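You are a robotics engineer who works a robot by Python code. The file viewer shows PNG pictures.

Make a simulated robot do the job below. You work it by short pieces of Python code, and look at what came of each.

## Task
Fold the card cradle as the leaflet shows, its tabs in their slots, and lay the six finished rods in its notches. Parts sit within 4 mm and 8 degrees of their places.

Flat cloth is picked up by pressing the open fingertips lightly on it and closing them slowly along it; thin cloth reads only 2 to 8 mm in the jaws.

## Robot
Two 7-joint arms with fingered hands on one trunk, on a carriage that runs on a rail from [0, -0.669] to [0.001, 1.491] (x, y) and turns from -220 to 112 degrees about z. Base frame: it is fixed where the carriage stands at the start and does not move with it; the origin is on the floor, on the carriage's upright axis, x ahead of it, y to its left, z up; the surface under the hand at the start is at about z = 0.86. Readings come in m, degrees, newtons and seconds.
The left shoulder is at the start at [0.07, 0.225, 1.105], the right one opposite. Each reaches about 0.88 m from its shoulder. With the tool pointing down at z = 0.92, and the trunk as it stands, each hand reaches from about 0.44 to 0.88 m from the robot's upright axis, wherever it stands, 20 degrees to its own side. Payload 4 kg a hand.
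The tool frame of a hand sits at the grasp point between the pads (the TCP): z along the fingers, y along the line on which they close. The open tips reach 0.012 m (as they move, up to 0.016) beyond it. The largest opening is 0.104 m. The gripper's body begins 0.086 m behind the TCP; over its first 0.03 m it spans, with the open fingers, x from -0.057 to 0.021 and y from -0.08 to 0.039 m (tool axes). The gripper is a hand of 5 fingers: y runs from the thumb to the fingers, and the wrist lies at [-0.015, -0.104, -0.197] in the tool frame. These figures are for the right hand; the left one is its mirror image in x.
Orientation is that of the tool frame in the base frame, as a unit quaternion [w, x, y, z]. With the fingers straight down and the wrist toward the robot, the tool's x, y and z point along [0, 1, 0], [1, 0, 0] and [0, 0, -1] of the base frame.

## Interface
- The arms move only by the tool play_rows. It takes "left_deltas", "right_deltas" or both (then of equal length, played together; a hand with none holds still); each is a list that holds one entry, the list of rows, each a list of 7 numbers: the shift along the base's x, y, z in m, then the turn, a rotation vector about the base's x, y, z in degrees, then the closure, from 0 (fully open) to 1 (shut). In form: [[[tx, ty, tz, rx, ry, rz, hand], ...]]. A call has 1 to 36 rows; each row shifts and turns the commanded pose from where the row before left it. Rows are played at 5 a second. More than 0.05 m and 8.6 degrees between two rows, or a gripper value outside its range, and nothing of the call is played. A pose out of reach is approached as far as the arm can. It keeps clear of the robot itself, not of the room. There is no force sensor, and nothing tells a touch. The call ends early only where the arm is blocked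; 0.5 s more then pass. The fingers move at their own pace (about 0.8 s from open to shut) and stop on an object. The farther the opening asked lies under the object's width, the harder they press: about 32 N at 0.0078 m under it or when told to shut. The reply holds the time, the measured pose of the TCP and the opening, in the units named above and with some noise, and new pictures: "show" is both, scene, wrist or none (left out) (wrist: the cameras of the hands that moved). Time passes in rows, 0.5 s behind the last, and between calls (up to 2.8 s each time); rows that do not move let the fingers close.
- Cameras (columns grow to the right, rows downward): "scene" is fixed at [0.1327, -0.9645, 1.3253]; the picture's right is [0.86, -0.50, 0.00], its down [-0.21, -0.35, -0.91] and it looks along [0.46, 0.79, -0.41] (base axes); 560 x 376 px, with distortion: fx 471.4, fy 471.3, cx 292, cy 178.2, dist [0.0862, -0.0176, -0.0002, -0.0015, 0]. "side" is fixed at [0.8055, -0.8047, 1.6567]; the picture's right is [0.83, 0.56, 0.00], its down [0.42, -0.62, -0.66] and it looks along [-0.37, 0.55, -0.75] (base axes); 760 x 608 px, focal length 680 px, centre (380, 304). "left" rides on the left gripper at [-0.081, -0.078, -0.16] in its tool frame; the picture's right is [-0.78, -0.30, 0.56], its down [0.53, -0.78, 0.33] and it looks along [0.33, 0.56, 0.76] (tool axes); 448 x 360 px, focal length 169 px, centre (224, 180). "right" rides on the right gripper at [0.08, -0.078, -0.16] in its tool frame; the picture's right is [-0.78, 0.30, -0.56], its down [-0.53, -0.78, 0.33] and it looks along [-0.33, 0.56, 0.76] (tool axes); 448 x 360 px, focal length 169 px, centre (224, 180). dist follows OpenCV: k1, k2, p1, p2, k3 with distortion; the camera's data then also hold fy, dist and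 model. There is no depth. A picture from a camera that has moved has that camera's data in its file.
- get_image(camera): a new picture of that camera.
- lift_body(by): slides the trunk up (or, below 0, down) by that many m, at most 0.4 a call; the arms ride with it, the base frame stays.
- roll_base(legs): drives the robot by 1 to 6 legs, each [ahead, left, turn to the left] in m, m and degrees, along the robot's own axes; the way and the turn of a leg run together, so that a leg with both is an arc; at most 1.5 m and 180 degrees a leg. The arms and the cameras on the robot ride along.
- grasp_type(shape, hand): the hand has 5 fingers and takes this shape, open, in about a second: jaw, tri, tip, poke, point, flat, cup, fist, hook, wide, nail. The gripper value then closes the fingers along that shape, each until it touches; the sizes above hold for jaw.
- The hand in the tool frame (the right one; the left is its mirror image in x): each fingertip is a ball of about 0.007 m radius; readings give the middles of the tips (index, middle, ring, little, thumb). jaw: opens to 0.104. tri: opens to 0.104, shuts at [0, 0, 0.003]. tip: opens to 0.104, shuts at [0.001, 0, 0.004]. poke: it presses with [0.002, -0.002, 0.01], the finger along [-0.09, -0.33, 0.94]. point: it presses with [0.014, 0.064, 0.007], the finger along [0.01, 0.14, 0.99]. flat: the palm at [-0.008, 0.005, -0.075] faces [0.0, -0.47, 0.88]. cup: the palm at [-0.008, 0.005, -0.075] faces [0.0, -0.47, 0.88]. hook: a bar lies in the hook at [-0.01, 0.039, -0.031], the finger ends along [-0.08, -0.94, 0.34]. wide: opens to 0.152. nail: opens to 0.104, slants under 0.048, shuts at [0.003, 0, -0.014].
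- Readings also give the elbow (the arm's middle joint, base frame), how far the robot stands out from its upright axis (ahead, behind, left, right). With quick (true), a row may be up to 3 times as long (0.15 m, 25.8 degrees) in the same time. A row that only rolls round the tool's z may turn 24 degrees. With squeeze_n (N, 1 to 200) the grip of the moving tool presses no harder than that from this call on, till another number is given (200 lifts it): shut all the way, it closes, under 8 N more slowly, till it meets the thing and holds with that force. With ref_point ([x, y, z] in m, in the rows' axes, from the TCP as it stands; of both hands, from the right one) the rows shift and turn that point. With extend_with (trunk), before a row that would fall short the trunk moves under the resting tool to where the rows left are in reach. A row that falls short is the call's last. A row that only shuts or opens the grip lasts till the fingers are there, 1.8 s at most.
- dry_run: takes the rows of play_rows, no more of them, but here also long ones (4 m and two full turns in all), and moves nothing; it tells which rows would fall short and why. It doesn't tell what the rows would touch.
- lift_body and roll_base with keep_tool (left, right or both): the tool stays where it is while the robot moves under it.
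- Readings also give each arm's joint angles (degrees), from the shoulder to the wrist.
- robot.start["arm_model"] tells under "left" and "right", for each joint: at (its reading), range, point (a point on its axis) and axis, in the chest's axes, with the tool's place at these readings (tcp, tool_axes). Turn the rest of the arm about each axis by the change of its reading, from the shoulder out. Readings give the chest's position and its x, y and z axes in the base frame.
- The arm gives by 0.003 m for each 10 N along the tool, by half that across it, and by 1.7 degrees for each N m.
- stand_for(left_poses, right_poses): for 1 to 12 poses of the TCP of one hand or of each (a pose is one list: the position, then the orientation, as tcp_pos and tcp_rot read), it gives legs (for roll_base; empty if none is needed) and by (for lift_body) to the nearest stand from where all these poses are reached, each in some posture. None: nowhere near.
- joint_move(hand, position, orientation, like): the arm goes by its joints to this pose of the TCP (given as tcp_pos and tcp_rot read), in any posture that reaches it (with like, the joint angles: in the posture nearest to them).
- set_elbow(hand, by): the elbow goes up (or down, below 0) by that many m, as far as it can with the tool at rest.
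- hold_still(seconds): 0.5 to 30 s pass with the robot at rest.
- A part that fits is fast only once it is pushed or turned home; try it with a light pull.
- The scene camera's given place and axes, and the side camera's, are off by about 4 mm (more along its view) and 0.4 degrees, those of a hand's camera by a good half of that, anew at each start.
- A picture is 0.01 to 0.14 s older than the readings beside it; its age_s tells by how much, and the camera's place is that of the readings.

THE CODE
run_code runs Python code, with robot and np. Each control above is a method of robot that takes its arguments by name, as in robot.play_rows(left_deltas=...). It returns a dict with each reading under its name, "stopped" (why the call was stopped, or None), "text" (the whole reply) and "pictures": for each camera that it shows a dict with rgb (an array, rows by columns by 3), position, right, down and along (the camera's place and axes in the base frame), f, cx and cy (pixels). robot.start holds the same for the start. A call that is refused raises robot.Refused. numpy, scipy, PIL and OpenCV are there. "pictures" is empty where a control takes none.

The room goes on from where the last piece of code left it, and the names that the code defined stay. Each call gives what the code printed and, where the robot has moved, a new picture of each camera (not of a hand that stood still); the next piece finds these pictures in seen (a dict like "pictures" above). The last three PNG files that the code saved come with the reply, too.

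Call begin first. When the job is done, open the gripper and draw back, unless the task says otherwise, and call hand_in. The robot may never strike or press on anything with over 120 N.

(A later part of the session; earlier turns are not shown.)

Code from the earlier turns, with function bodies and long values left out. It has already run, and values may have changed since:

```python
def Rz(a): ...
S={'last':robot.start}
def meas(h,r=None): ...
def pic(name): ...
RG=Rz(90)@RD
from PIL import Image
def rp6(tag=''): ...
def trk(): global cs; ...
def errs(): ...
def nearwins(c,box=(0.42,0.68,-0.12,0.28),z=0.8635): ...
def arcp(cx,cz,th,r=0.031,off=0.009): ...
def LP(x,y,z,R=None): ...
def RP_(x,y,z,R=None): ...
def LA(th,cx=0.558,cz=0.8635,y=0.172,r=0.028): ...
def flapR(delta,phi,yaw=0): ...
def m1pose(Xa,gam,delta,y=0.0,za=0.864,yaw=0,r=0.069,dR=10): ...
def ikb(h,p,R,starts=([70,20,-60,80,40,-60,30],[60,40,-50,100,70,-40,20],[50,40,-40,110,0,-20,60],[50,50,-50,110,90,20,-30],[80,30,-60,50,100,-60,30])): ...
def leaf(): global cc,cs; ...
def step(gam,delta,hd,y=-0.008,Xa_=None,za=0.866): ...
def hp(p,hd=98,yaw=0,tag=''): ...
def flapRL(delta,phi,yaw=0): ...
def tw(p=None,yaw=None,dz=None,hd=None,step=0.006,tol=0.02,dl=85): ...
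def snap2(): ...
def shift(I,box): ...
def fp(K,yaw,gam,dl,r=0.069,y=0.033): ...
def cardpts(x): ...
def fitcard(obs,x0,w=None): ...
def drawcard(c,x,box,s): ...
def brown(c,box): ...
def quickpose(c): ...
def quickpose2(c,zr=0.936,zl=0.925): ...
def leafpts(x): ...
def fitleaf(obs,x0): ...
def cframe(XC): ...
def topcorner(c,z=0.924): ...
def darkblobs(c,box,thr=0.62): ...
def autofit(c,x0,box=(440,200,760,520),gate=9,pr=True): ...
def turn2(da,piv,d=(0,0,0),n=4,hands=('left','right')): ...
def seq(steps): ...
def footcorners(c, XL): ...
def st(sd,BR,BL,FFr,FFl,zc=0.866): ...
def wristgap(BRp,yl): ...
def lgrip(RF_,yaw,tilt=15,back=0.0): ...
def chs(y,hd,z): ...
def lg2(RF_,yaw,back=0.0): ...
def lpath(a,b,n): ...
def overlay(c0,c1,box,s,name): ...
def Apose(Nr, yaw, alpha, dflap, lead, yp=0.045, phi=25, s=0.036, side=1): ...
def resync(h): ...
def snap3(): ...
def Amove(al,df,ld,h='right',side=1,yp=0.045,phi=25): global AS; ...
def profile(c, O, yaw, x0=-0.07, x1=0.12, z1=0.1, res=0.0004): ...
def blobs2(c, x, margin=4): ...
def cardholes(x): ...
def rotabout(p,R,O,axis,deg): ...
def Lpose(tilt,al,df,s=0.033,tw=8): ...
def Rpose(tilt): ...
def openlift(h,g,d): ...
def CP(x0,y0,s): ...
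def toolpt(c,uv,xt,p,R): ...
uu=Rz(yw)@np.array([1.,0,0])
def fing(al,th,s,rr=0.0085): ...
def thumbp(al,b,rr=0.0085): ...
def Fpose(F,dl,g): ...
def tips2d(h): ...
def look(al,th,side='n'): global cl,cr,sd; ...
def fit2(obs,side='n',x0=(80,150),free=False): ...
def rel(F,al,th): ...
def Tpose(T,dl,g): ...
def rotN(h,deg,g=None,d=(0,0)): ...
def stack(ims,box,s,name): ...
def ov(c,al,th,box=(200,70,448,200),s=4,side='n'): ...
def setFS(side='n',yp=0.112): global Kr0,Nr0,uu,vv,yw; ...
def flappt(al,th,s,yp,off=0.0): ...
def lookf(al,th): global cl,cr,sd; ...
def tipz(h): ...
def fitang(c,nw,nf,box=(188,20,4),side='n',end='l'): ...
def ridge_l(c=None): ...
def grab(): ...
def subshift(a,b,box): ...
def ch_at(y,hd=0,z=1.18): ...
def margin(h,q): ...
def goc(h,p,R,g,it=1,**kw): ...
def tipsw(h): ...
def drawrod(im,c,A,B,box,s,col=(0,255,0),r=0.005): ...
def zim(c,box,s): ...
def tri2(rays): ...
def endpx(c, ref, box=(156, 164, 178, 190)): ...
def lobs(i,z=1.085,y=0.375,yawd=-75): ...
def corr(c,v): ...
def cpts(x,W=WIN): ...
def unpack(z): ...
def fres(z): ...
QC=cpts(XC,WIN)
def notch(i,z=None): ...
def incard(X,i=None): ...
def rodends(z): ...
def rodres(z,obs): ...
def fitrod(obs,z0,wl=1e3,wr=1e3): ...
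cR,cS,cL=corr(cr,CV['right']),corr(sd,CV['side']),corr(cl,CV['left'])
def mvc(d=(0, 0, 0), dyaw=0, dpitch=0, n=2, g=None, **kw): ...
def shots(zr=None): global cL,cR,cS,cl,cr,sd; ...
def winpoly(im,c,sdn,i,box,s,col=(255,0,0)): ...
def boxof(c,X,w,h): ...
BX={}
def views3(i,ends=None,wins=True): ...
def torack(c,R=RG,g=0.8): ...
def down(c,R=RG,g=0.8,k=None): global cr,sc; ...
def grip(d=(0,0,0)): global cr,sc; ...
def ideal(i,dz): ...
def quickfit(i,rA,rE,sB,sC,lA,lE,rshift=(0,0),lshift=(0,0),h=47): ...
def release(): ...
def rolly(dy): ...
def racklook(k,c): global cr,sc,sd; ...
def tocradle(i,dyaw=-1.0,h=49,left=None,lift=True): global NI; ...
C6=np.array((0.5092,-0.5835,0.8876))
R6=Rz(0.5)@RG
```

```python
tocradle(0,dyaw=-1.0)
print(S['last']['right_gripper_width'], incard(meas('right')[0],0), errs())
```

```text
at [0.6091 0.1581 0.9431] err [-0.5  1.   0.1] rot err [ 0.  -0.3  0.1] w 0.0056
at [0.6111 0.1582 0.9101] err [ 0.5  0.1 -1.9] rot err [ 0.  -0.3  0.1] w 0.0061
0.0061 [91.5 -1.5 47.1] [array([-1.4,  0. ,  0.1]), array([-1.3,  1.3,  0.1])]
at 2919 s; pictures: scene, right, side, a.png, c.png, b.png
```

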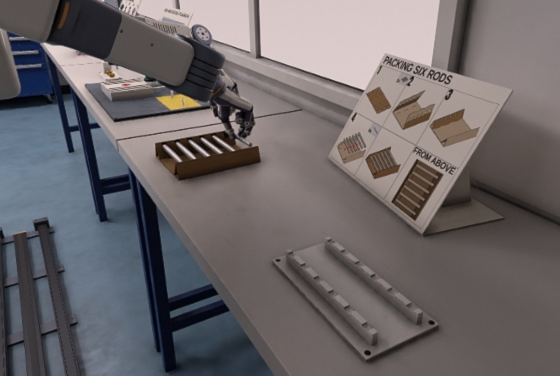

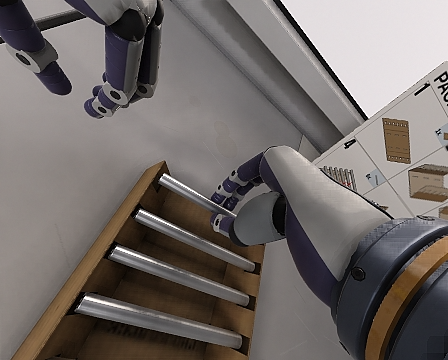

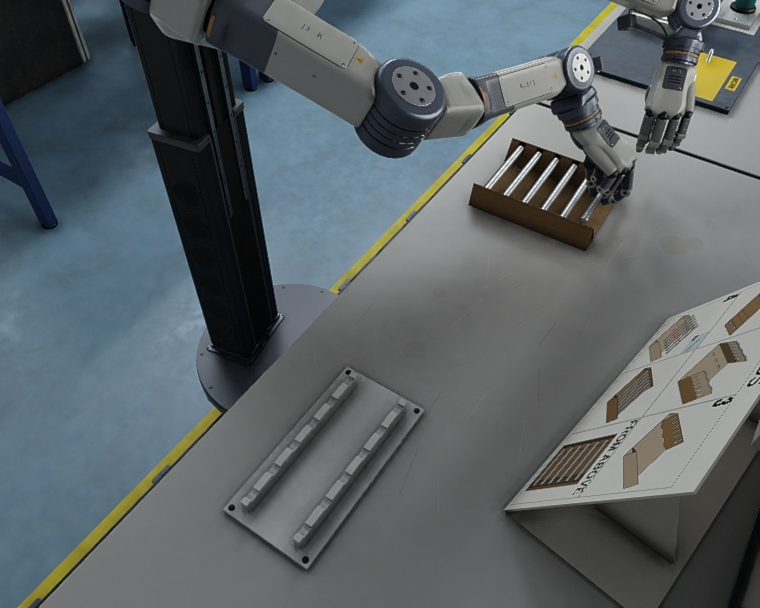

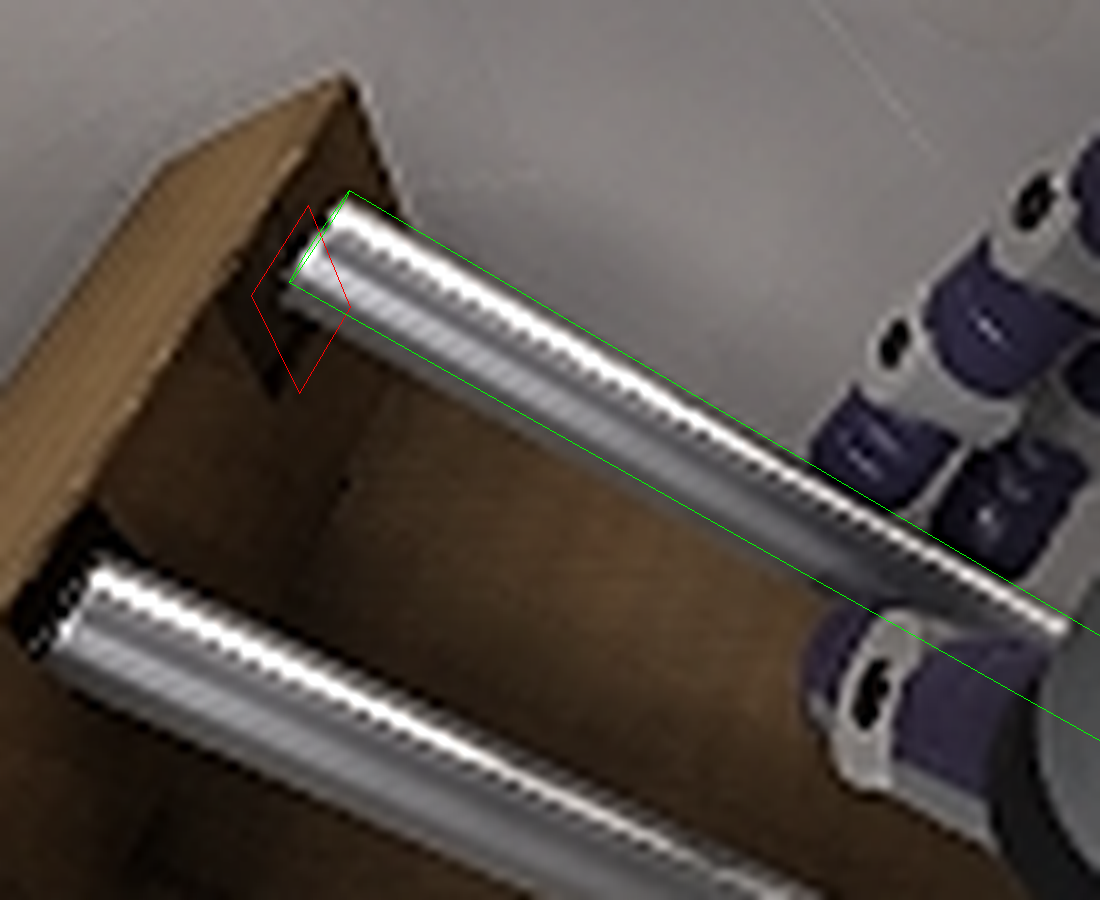

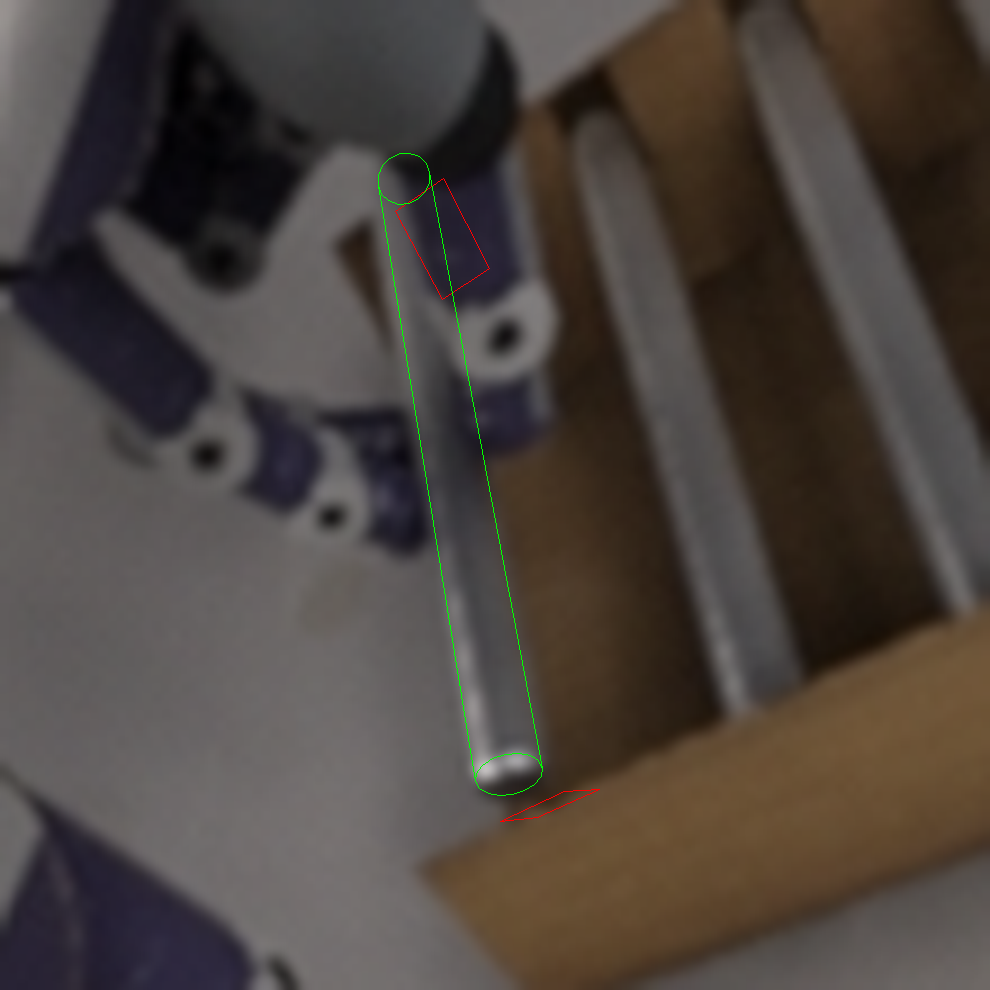

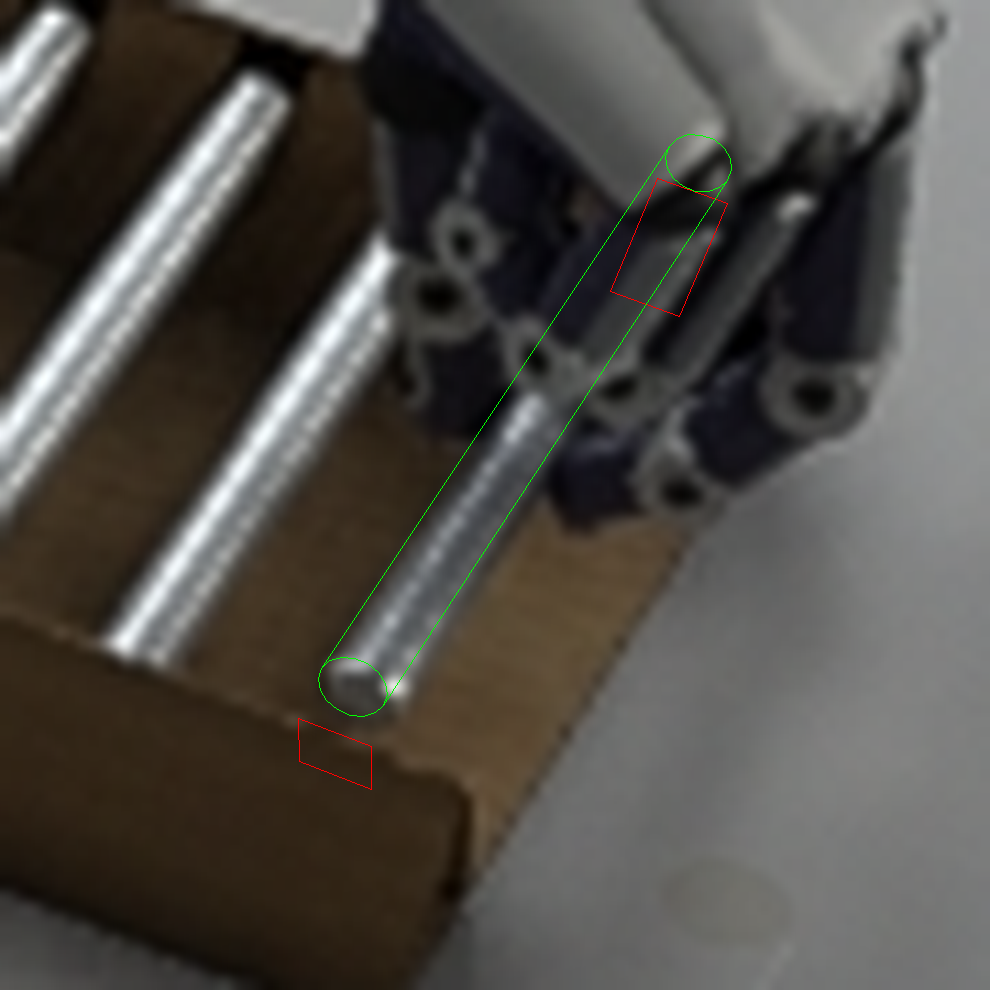

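```python
z=quickfit(0,(308,250),[(600,352),(600,478),(1000,583)],(362,697),(535,425),(506,775),[(438,570),(507,570),(372,230)],rshift=(-25,7))
```

```text
rod [0.6112 0.1558 0.9099] [91.9 -0.6] [0.1496 0.0058] res [-0.1  0.1  0.  -0.1  0.  -0.  -0.1  0.2  0.2 -0.1 -0.4  0.3  0.2]
far [163.9  -0.9  46.1] near [14.4 -2.1 47.7] tcp [91.5 -1.5 47.1]
suggest du 1.1 dv 1.5 dyaw -0.5 dpitch 0.6
at 2919 s; pictures: none, as the robot has not moved
```

```python
mvc((1.0,1.2,0),dyaw=-0.5,dpitch=0.4)
mvc((0,0,-4)); mvc((0,0,-4)); mvc((0,0,-3.5))
shots(); views3(0,ideal(0,35))
```

```text
tcp [92.6 -1.4 49.1] w 0.0062 err [-0.2  1.4  2.1]
tcp [93.5  0.7 43.5] w 0.0062 err [-2.3  2.2  0.5]
tcp [92.1 -0.5 39.9] w 0.0062 err [-1.1  0.8  0.9]
tcp [91.9 -1.1 36. ] w 0.0063 err [-0.5  0.6  0.5]
at 2922 s; pictures: scene, right, side, a.png, c.png, b.png
```

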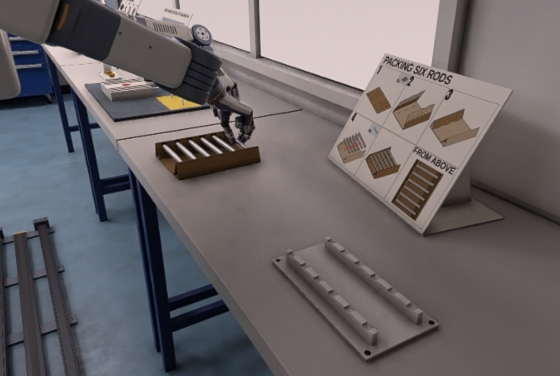

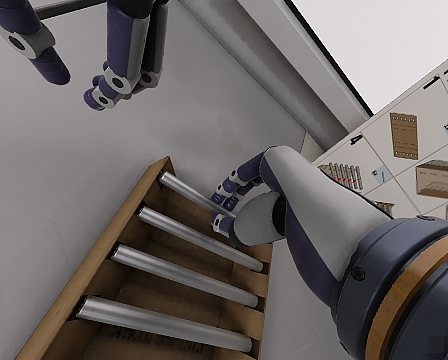

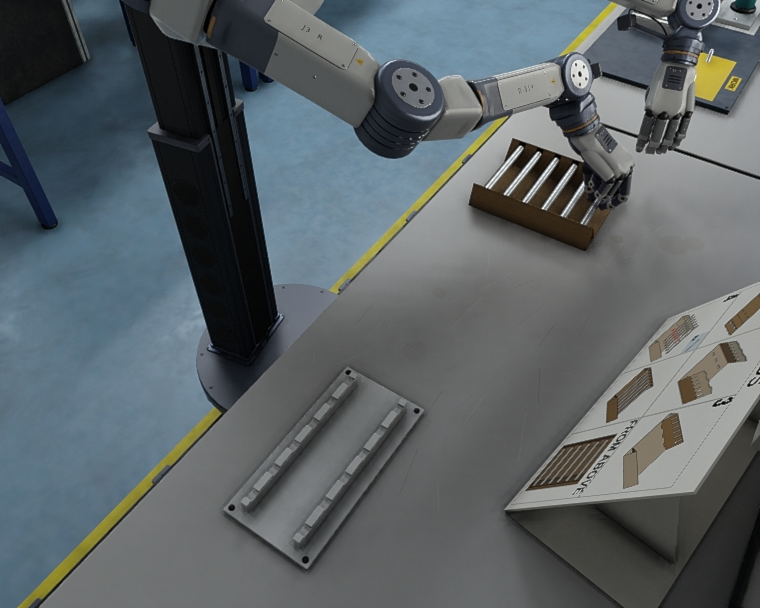

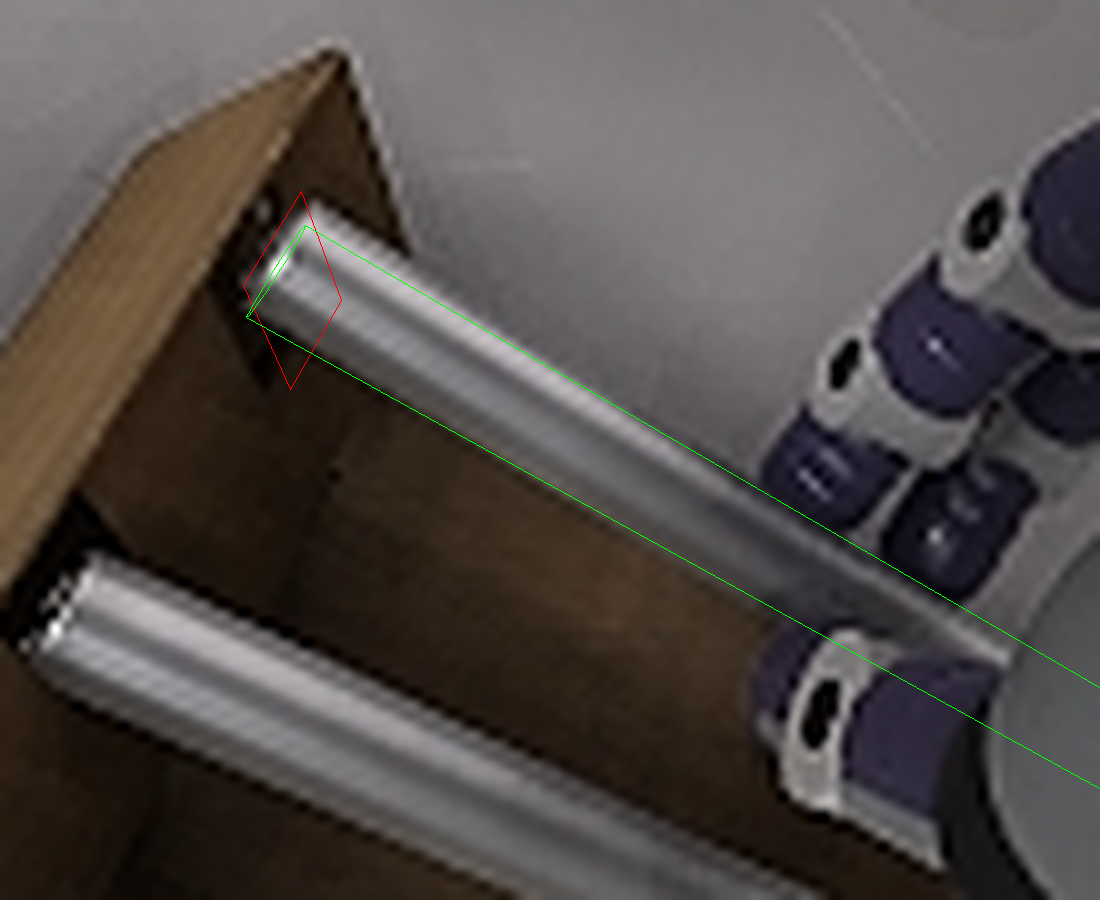

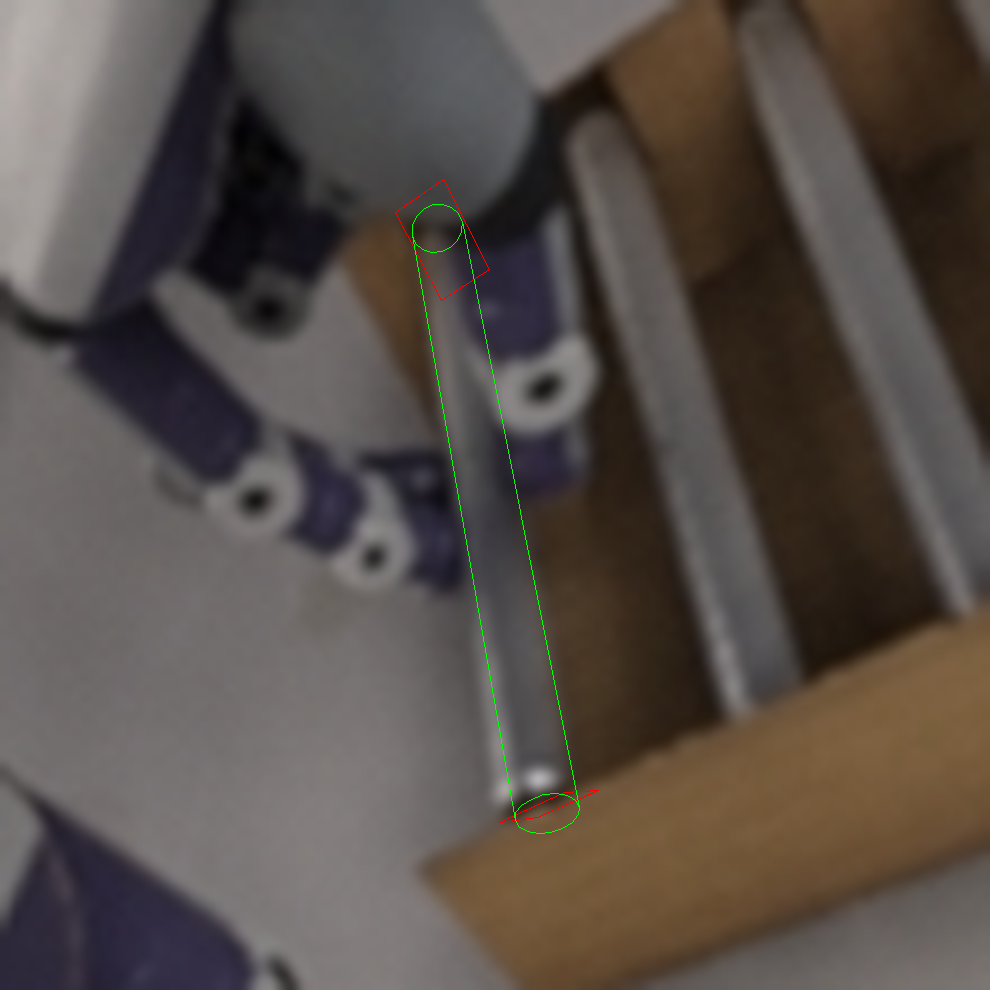

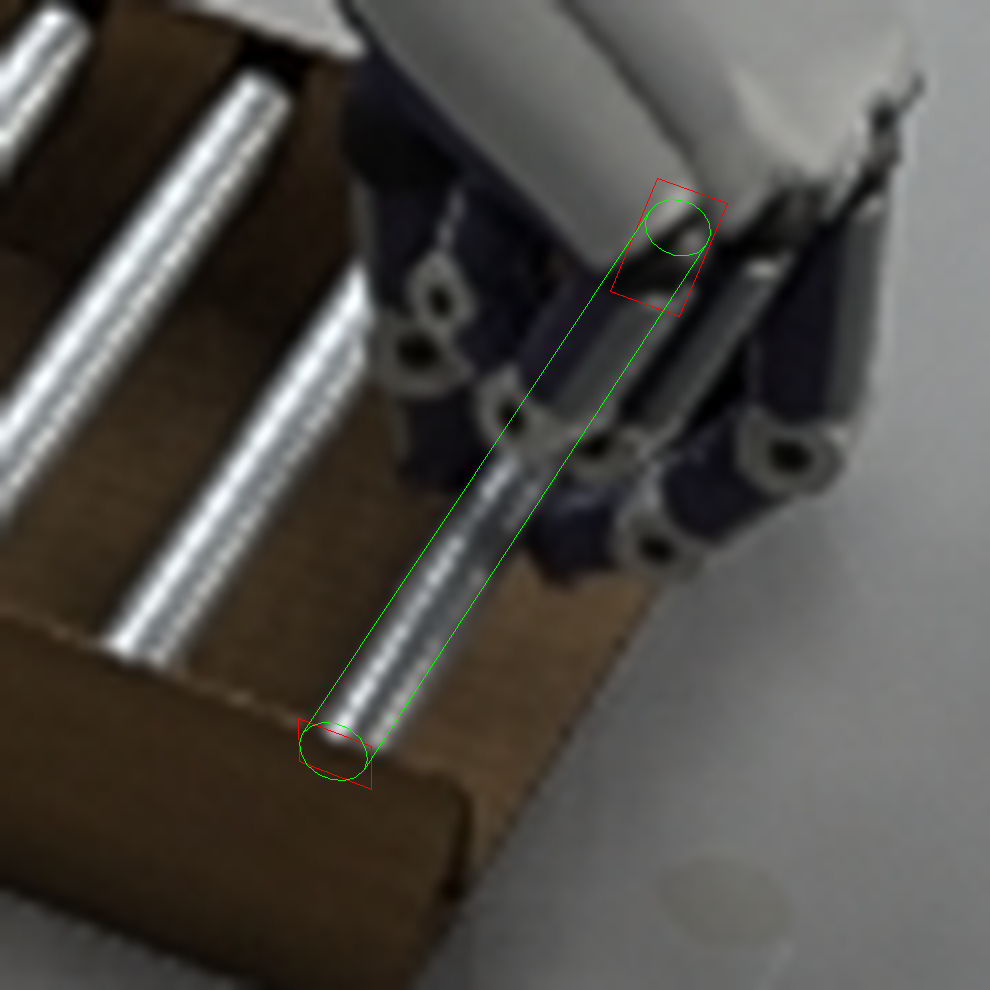

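```python
r_=lambda u,v:BX['r'](u+23,v-4); l_=BX['l']; s_=BX['s']
ob=[(cR,'A',r_(282,252),1),(cR,'e',r_(600,385),1),(cR,'e',r_(600,505),1),(cR,'e',r_(950,605),1),
    (cS,'c',s_(356,738),1),(cS,'c',s_(470,565),1),
    (cL,'A',l_(527,797),1),(cL,'e',l_(462,600),1),(cL,'e',l_(533,600),1),(cL,'e',l_(420,310),1)]
c=notch(0); c[2]=QC['Nr'][2]+0.036
z=fitrod(ob,np.r_[c,91,0,0.1495,0.0058],wl=400,wr=100)
A,B=rodends(z); print(incard(A,0),incard(B,0),incard(meas('right')[0],0),[S['last']['right_fingertips'][i] for i in (0,1,4)])
```

```text
rod [0.611  0.1565 0.8984] [91.5  3.3] [0.1495 0.0056] res [-0.1  0.2 -0.  -0.3 -0.2  0.2 -0.2 -0.2  0.   0.   0.5  0.2]
[164.5  -1.2  39.7] [15.2 -1.5 31. ] [91.9 -1.1 36. ] [[0.0098, 0.0106, 0.005], [-0.0088, 0.0123, 0.0038], [0.0012, -0.0109, 0.003]]
at 2922 s; pictures: none, as the robot has not moved
```

```python
shots()
cen=notch(0)+uu*0.072
def enh(im,g=0.55):
    return (255*(im/255.)**g).astype(np.uint8)
b=boxof(cR,cen,50,50); a=enh(zim(cR,b,18)); Image.fromarray(a).save('a.png')
b=boxof(cL,cen,50,50); a=enh(zim(cL,b,18)); Image.fromarray(a).save('b.png')
sc=pic('scene'); b=boxof(sc,notch(0),70,60); Image.fromarray(enh(zim(sc,b,14),0.7)).save('c.png')
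```

```text
at 2922 s; pictures: a.png, b.png, c.png
```

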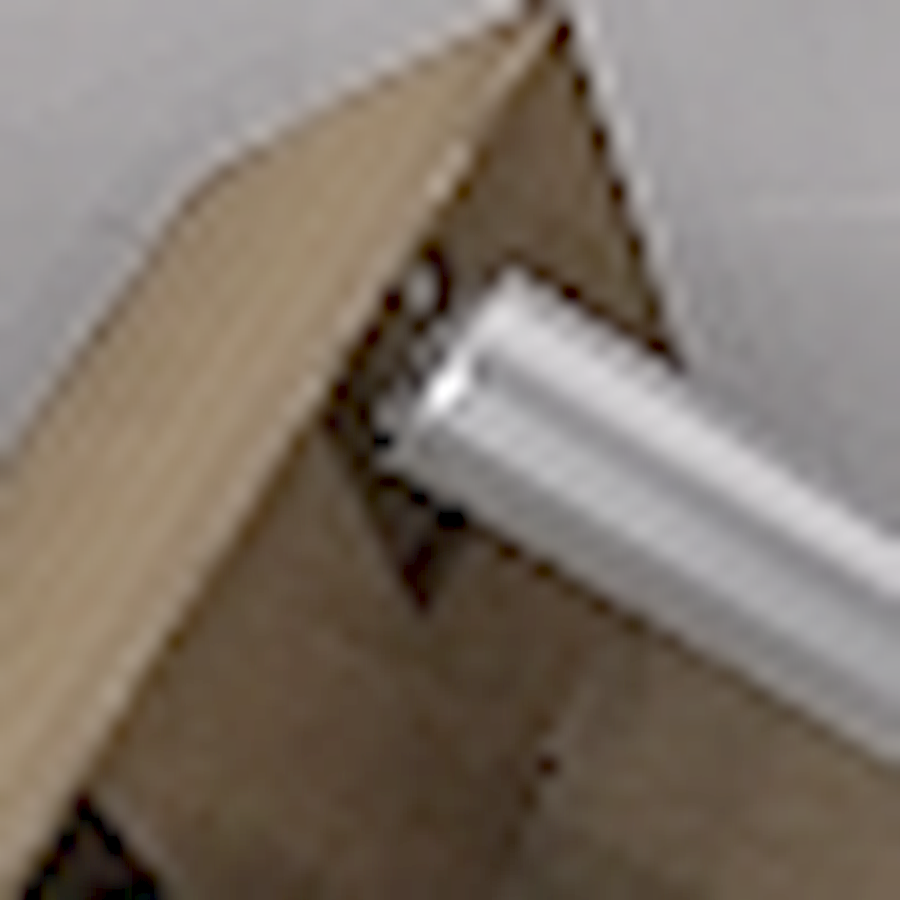

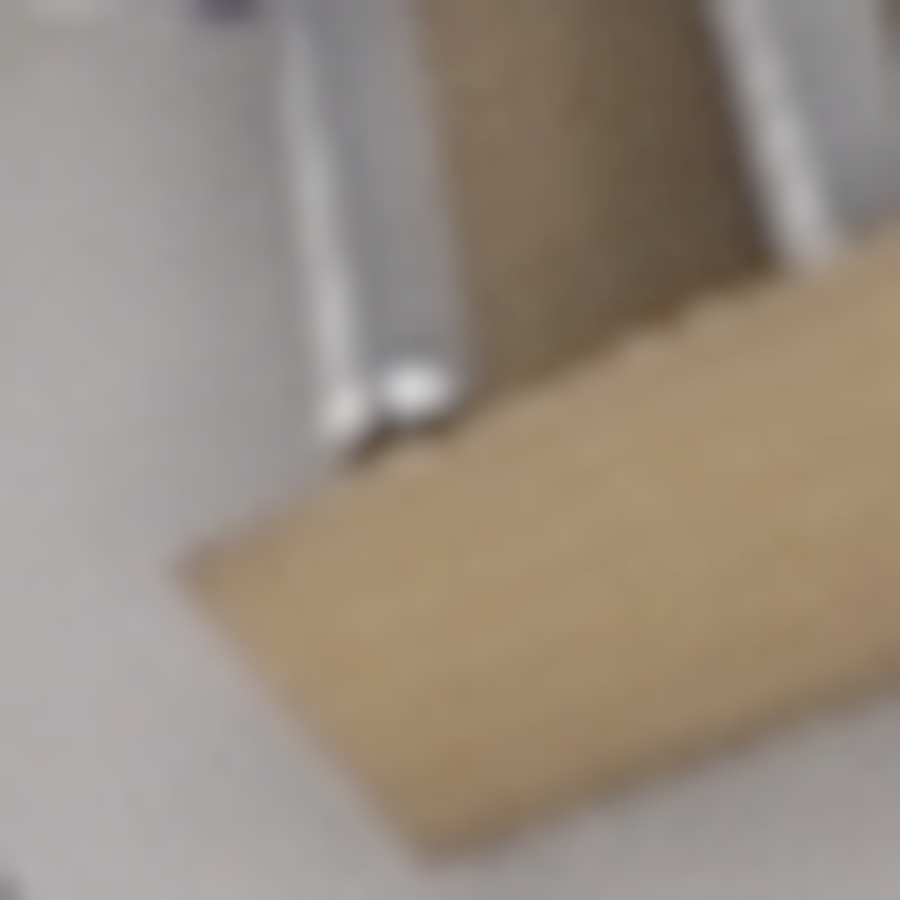

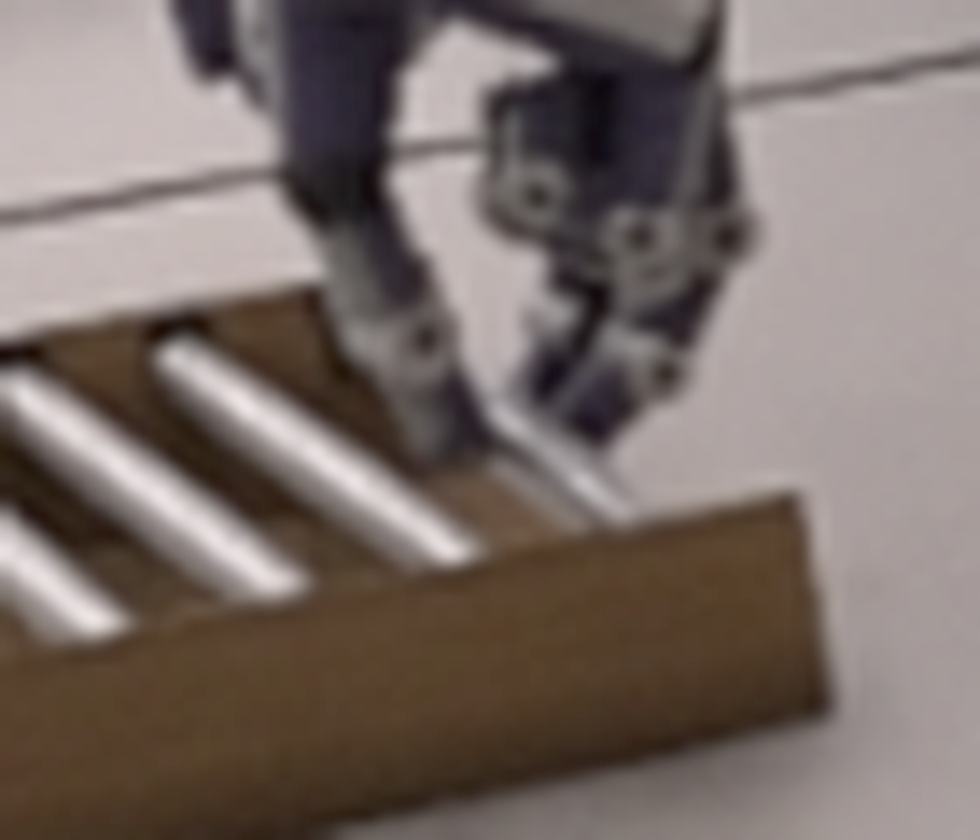

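```python
mvc((0,1.3,0),dyaw=0.5)
mvc((0,0,-1.0),dpitch=-1.2)
mvc((0,0,0),n=2)
shots(); views3(0,ideal(0,33))
```

```text
tcp [92.4  0.4 36.1] w 0.0063 err [-0.7  1.1  0.6]
tcp [93.9  1.2 35.4] w 0.0063 err [-1.5  2.6  0.9]
tcp [94.   1.1 35.5] w 0.0059 err [-1.4  2.7  1. ]
at 2924 s; pictures: scene, side, a.png, c.png, b.png
```

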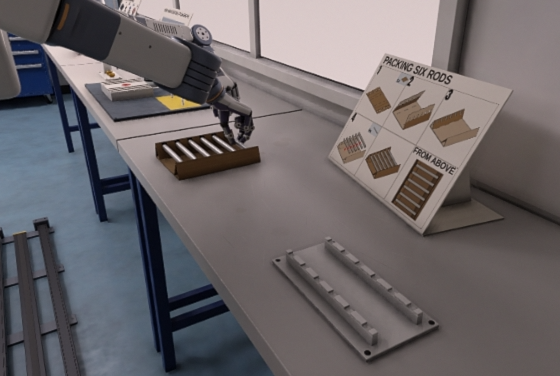

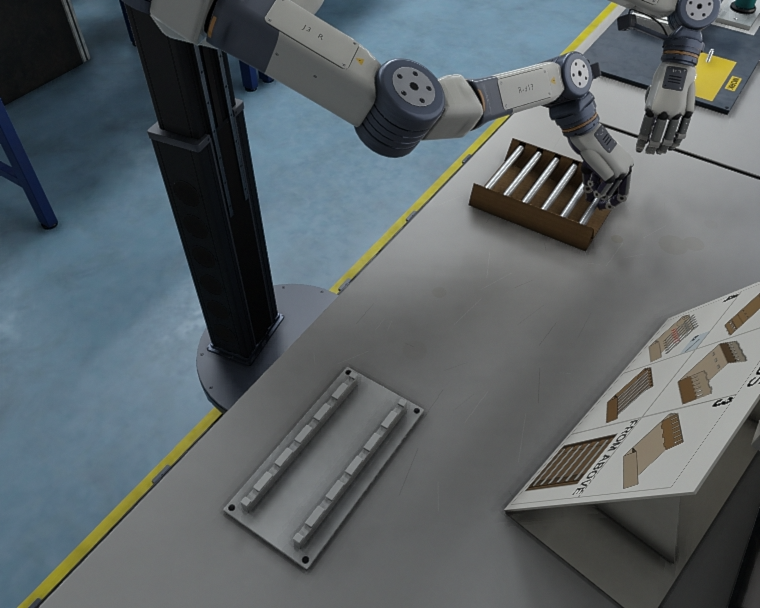

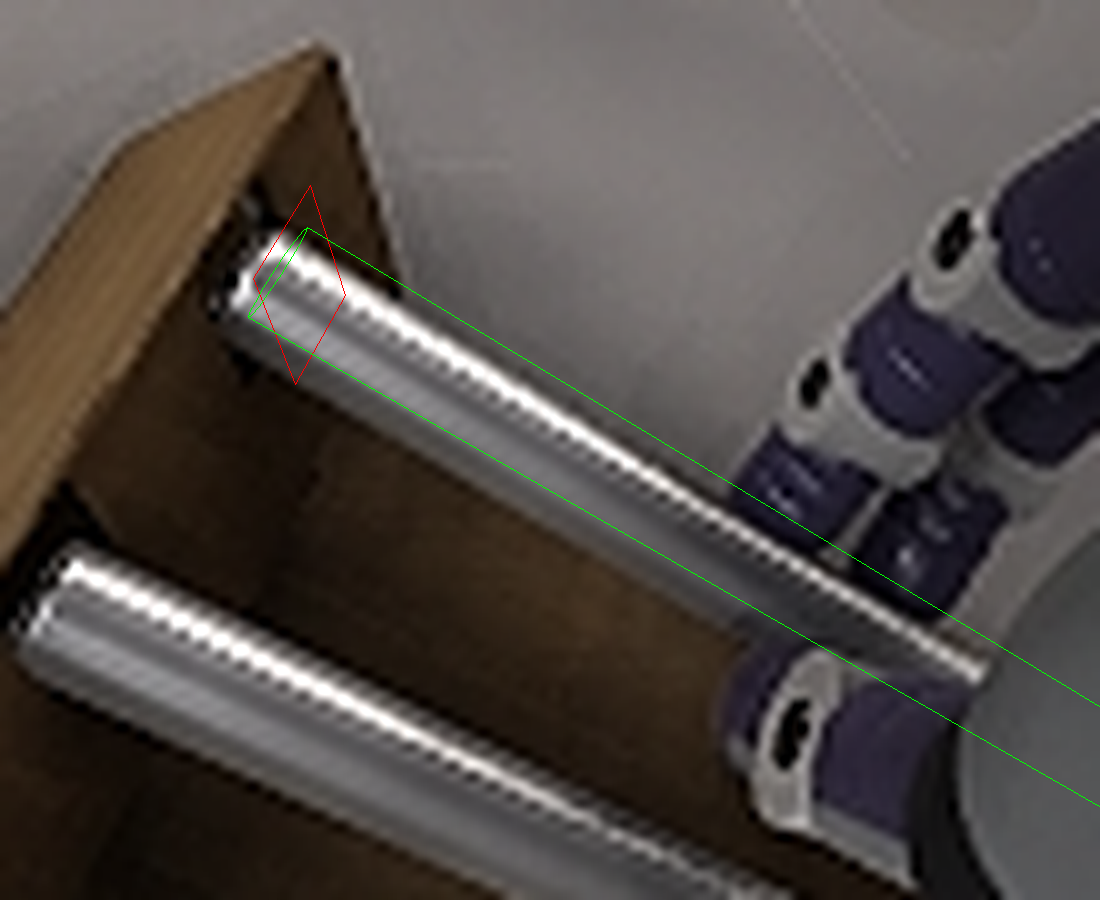

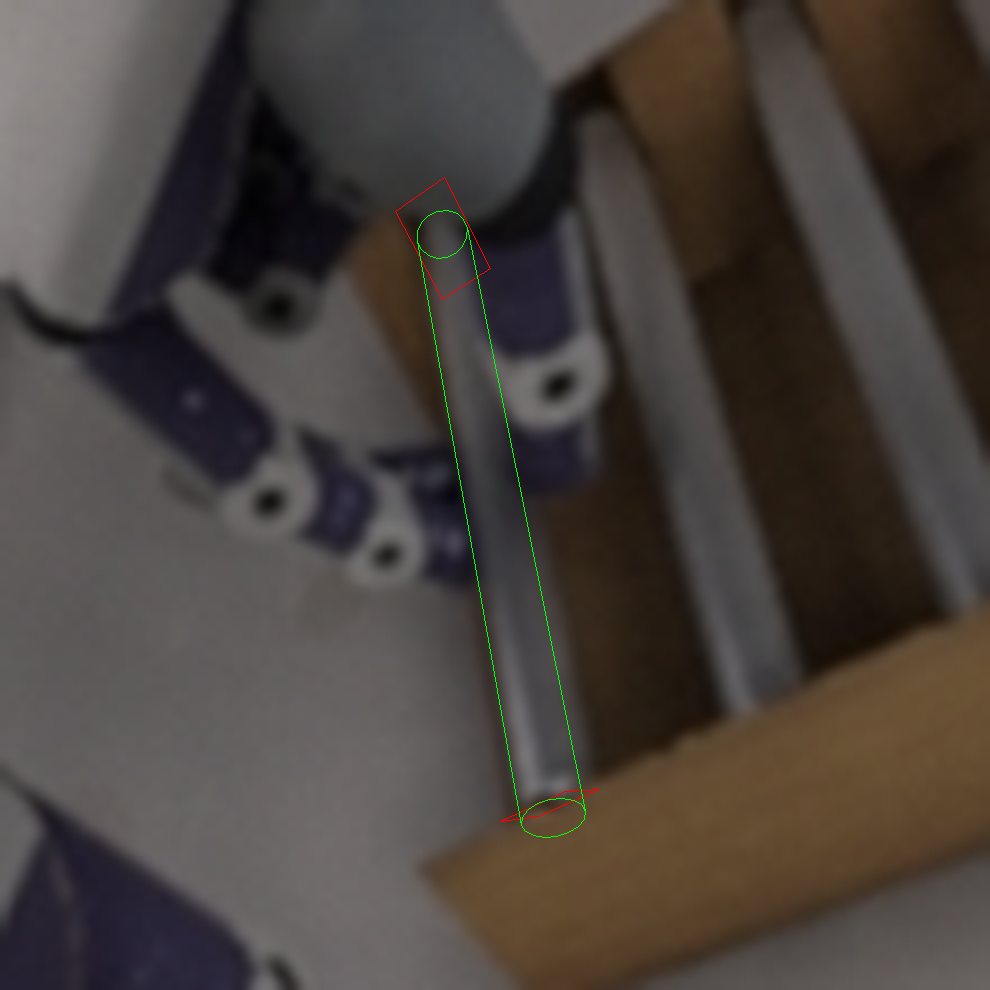

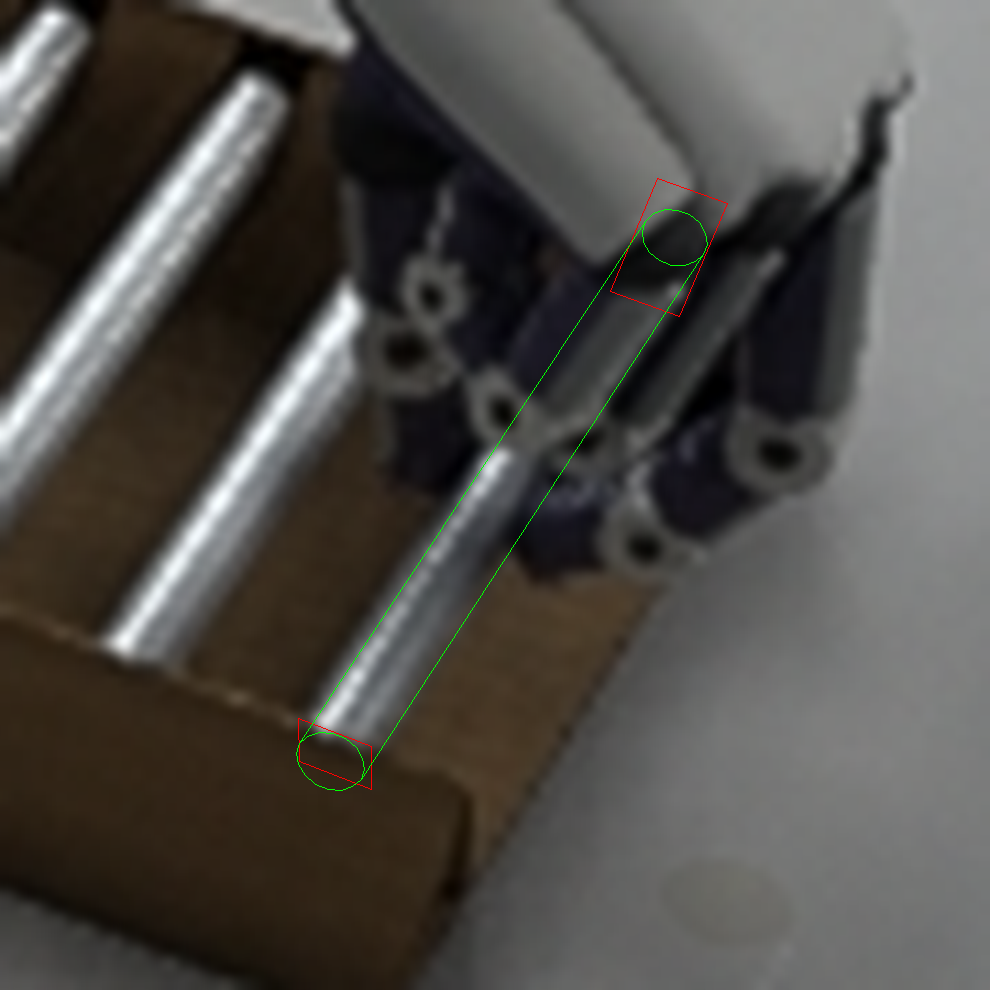

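```python
mvc((0,0,-2)); mvc((0,0,-1.8)); mvc((0,0,0))
shots(); views3(0,ideal(0,30.5))
```

```text
tcp [92.8  1.4 33.6] w 0.0058 err [-1.7  1.5  1.1]
tcp [93.3  0.7 33. ] w 0.0059 err [-1.   2.   2.3]
tcp [93.3  0.8 33. ] w 0.0064 err [-1.1  2.   2.3]
at 2926 s; pictures: scene, right, side, a.png, c.png, b.png
```

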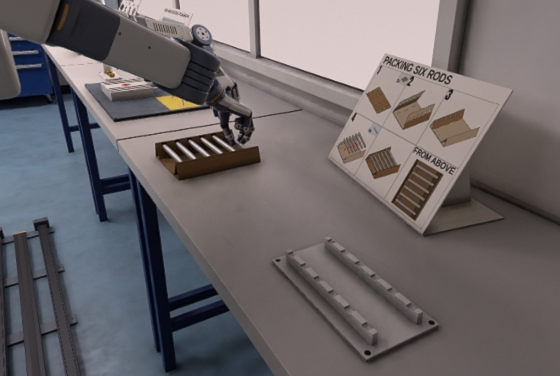

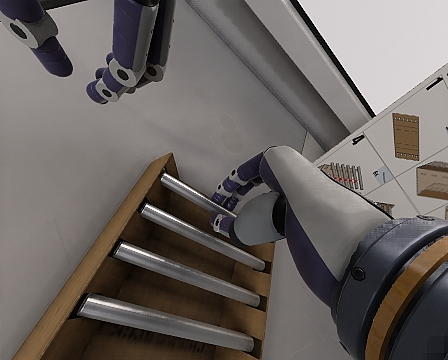

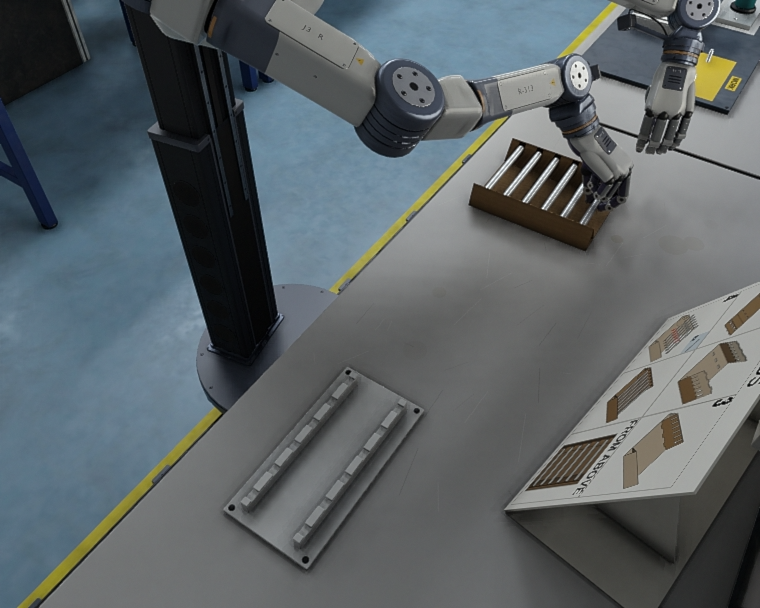

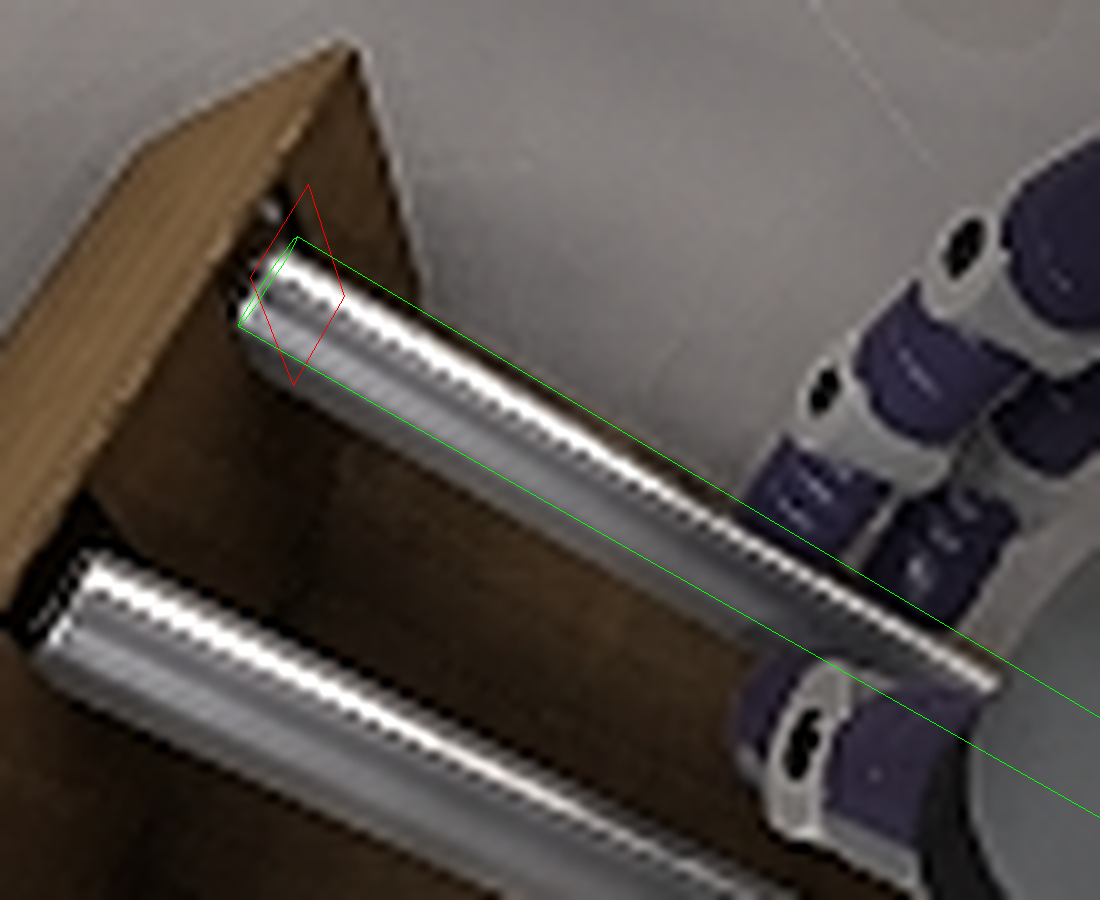

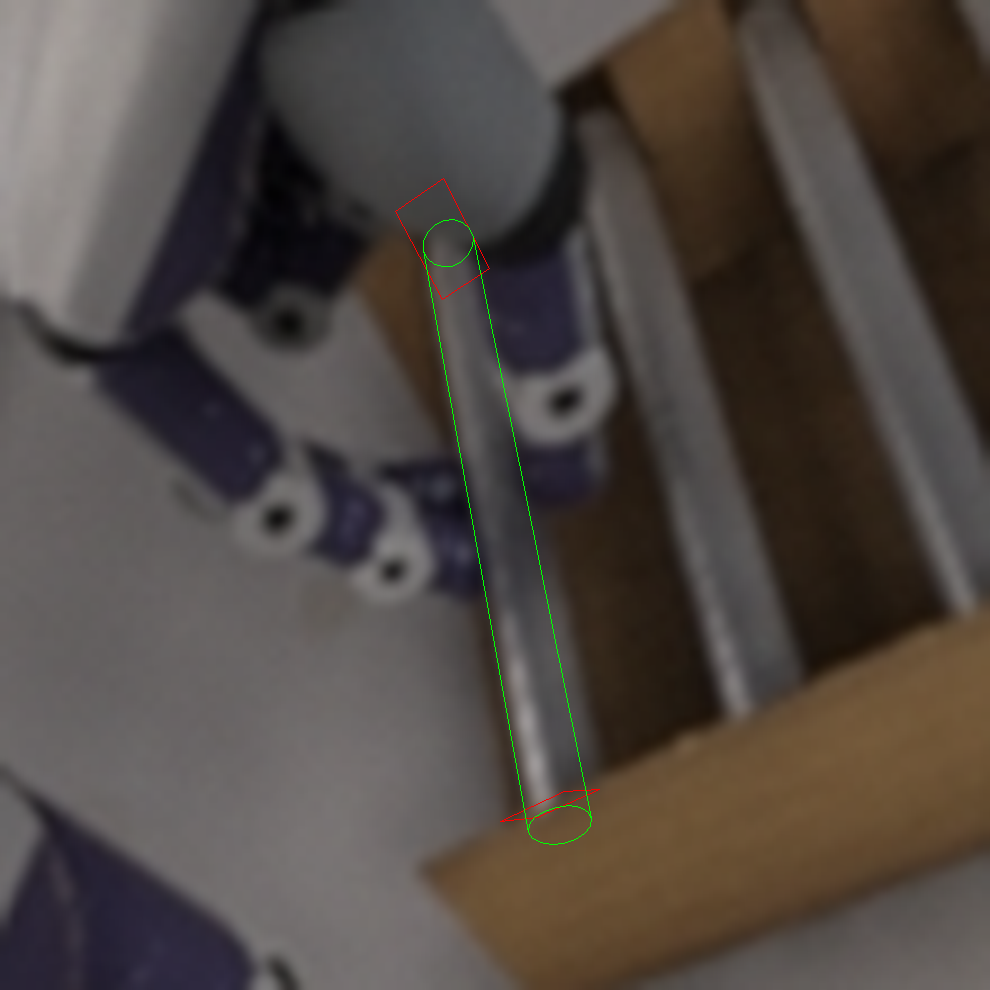

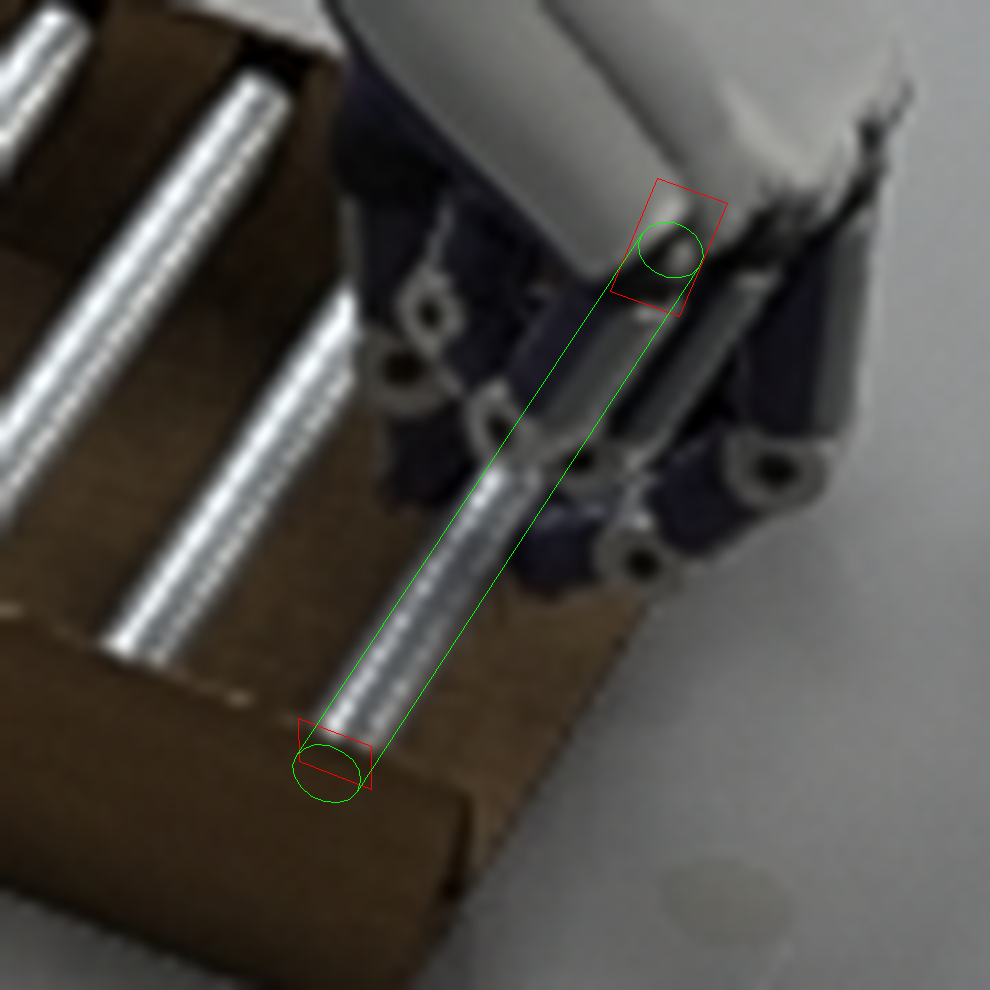

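```python
mvc((0,0,0.8),n=1)
release()
shots(); views3(0,ideal(0,30.5))
```

```text
tcp [93.2  0.8 33. ] w 0.0064 err [-1.1  1.9  1.5]
tcp [93.2  0.8 33.5] w 0.0173 err [-1.1  1.9  2. ]
tcp [93.1  0.8 33.4] w 0.0173 err [-1.1  1.8  1.9]
[[0.0096, 0.0157, 0.0051], [-0.0078, 0.017, 0.0037], [0.0007, -0.0182, 0.0033]]
tcp [93.4  0.9 47.2] w 0.0174 err [-1.2  2.1  0.7]
tcp [93.8  0.2 82.9] w 0.0174 err [-0.5  2.5  1.4]
at 2930 s; pictures: scene, right, side, a.png, c.png, b.png
```

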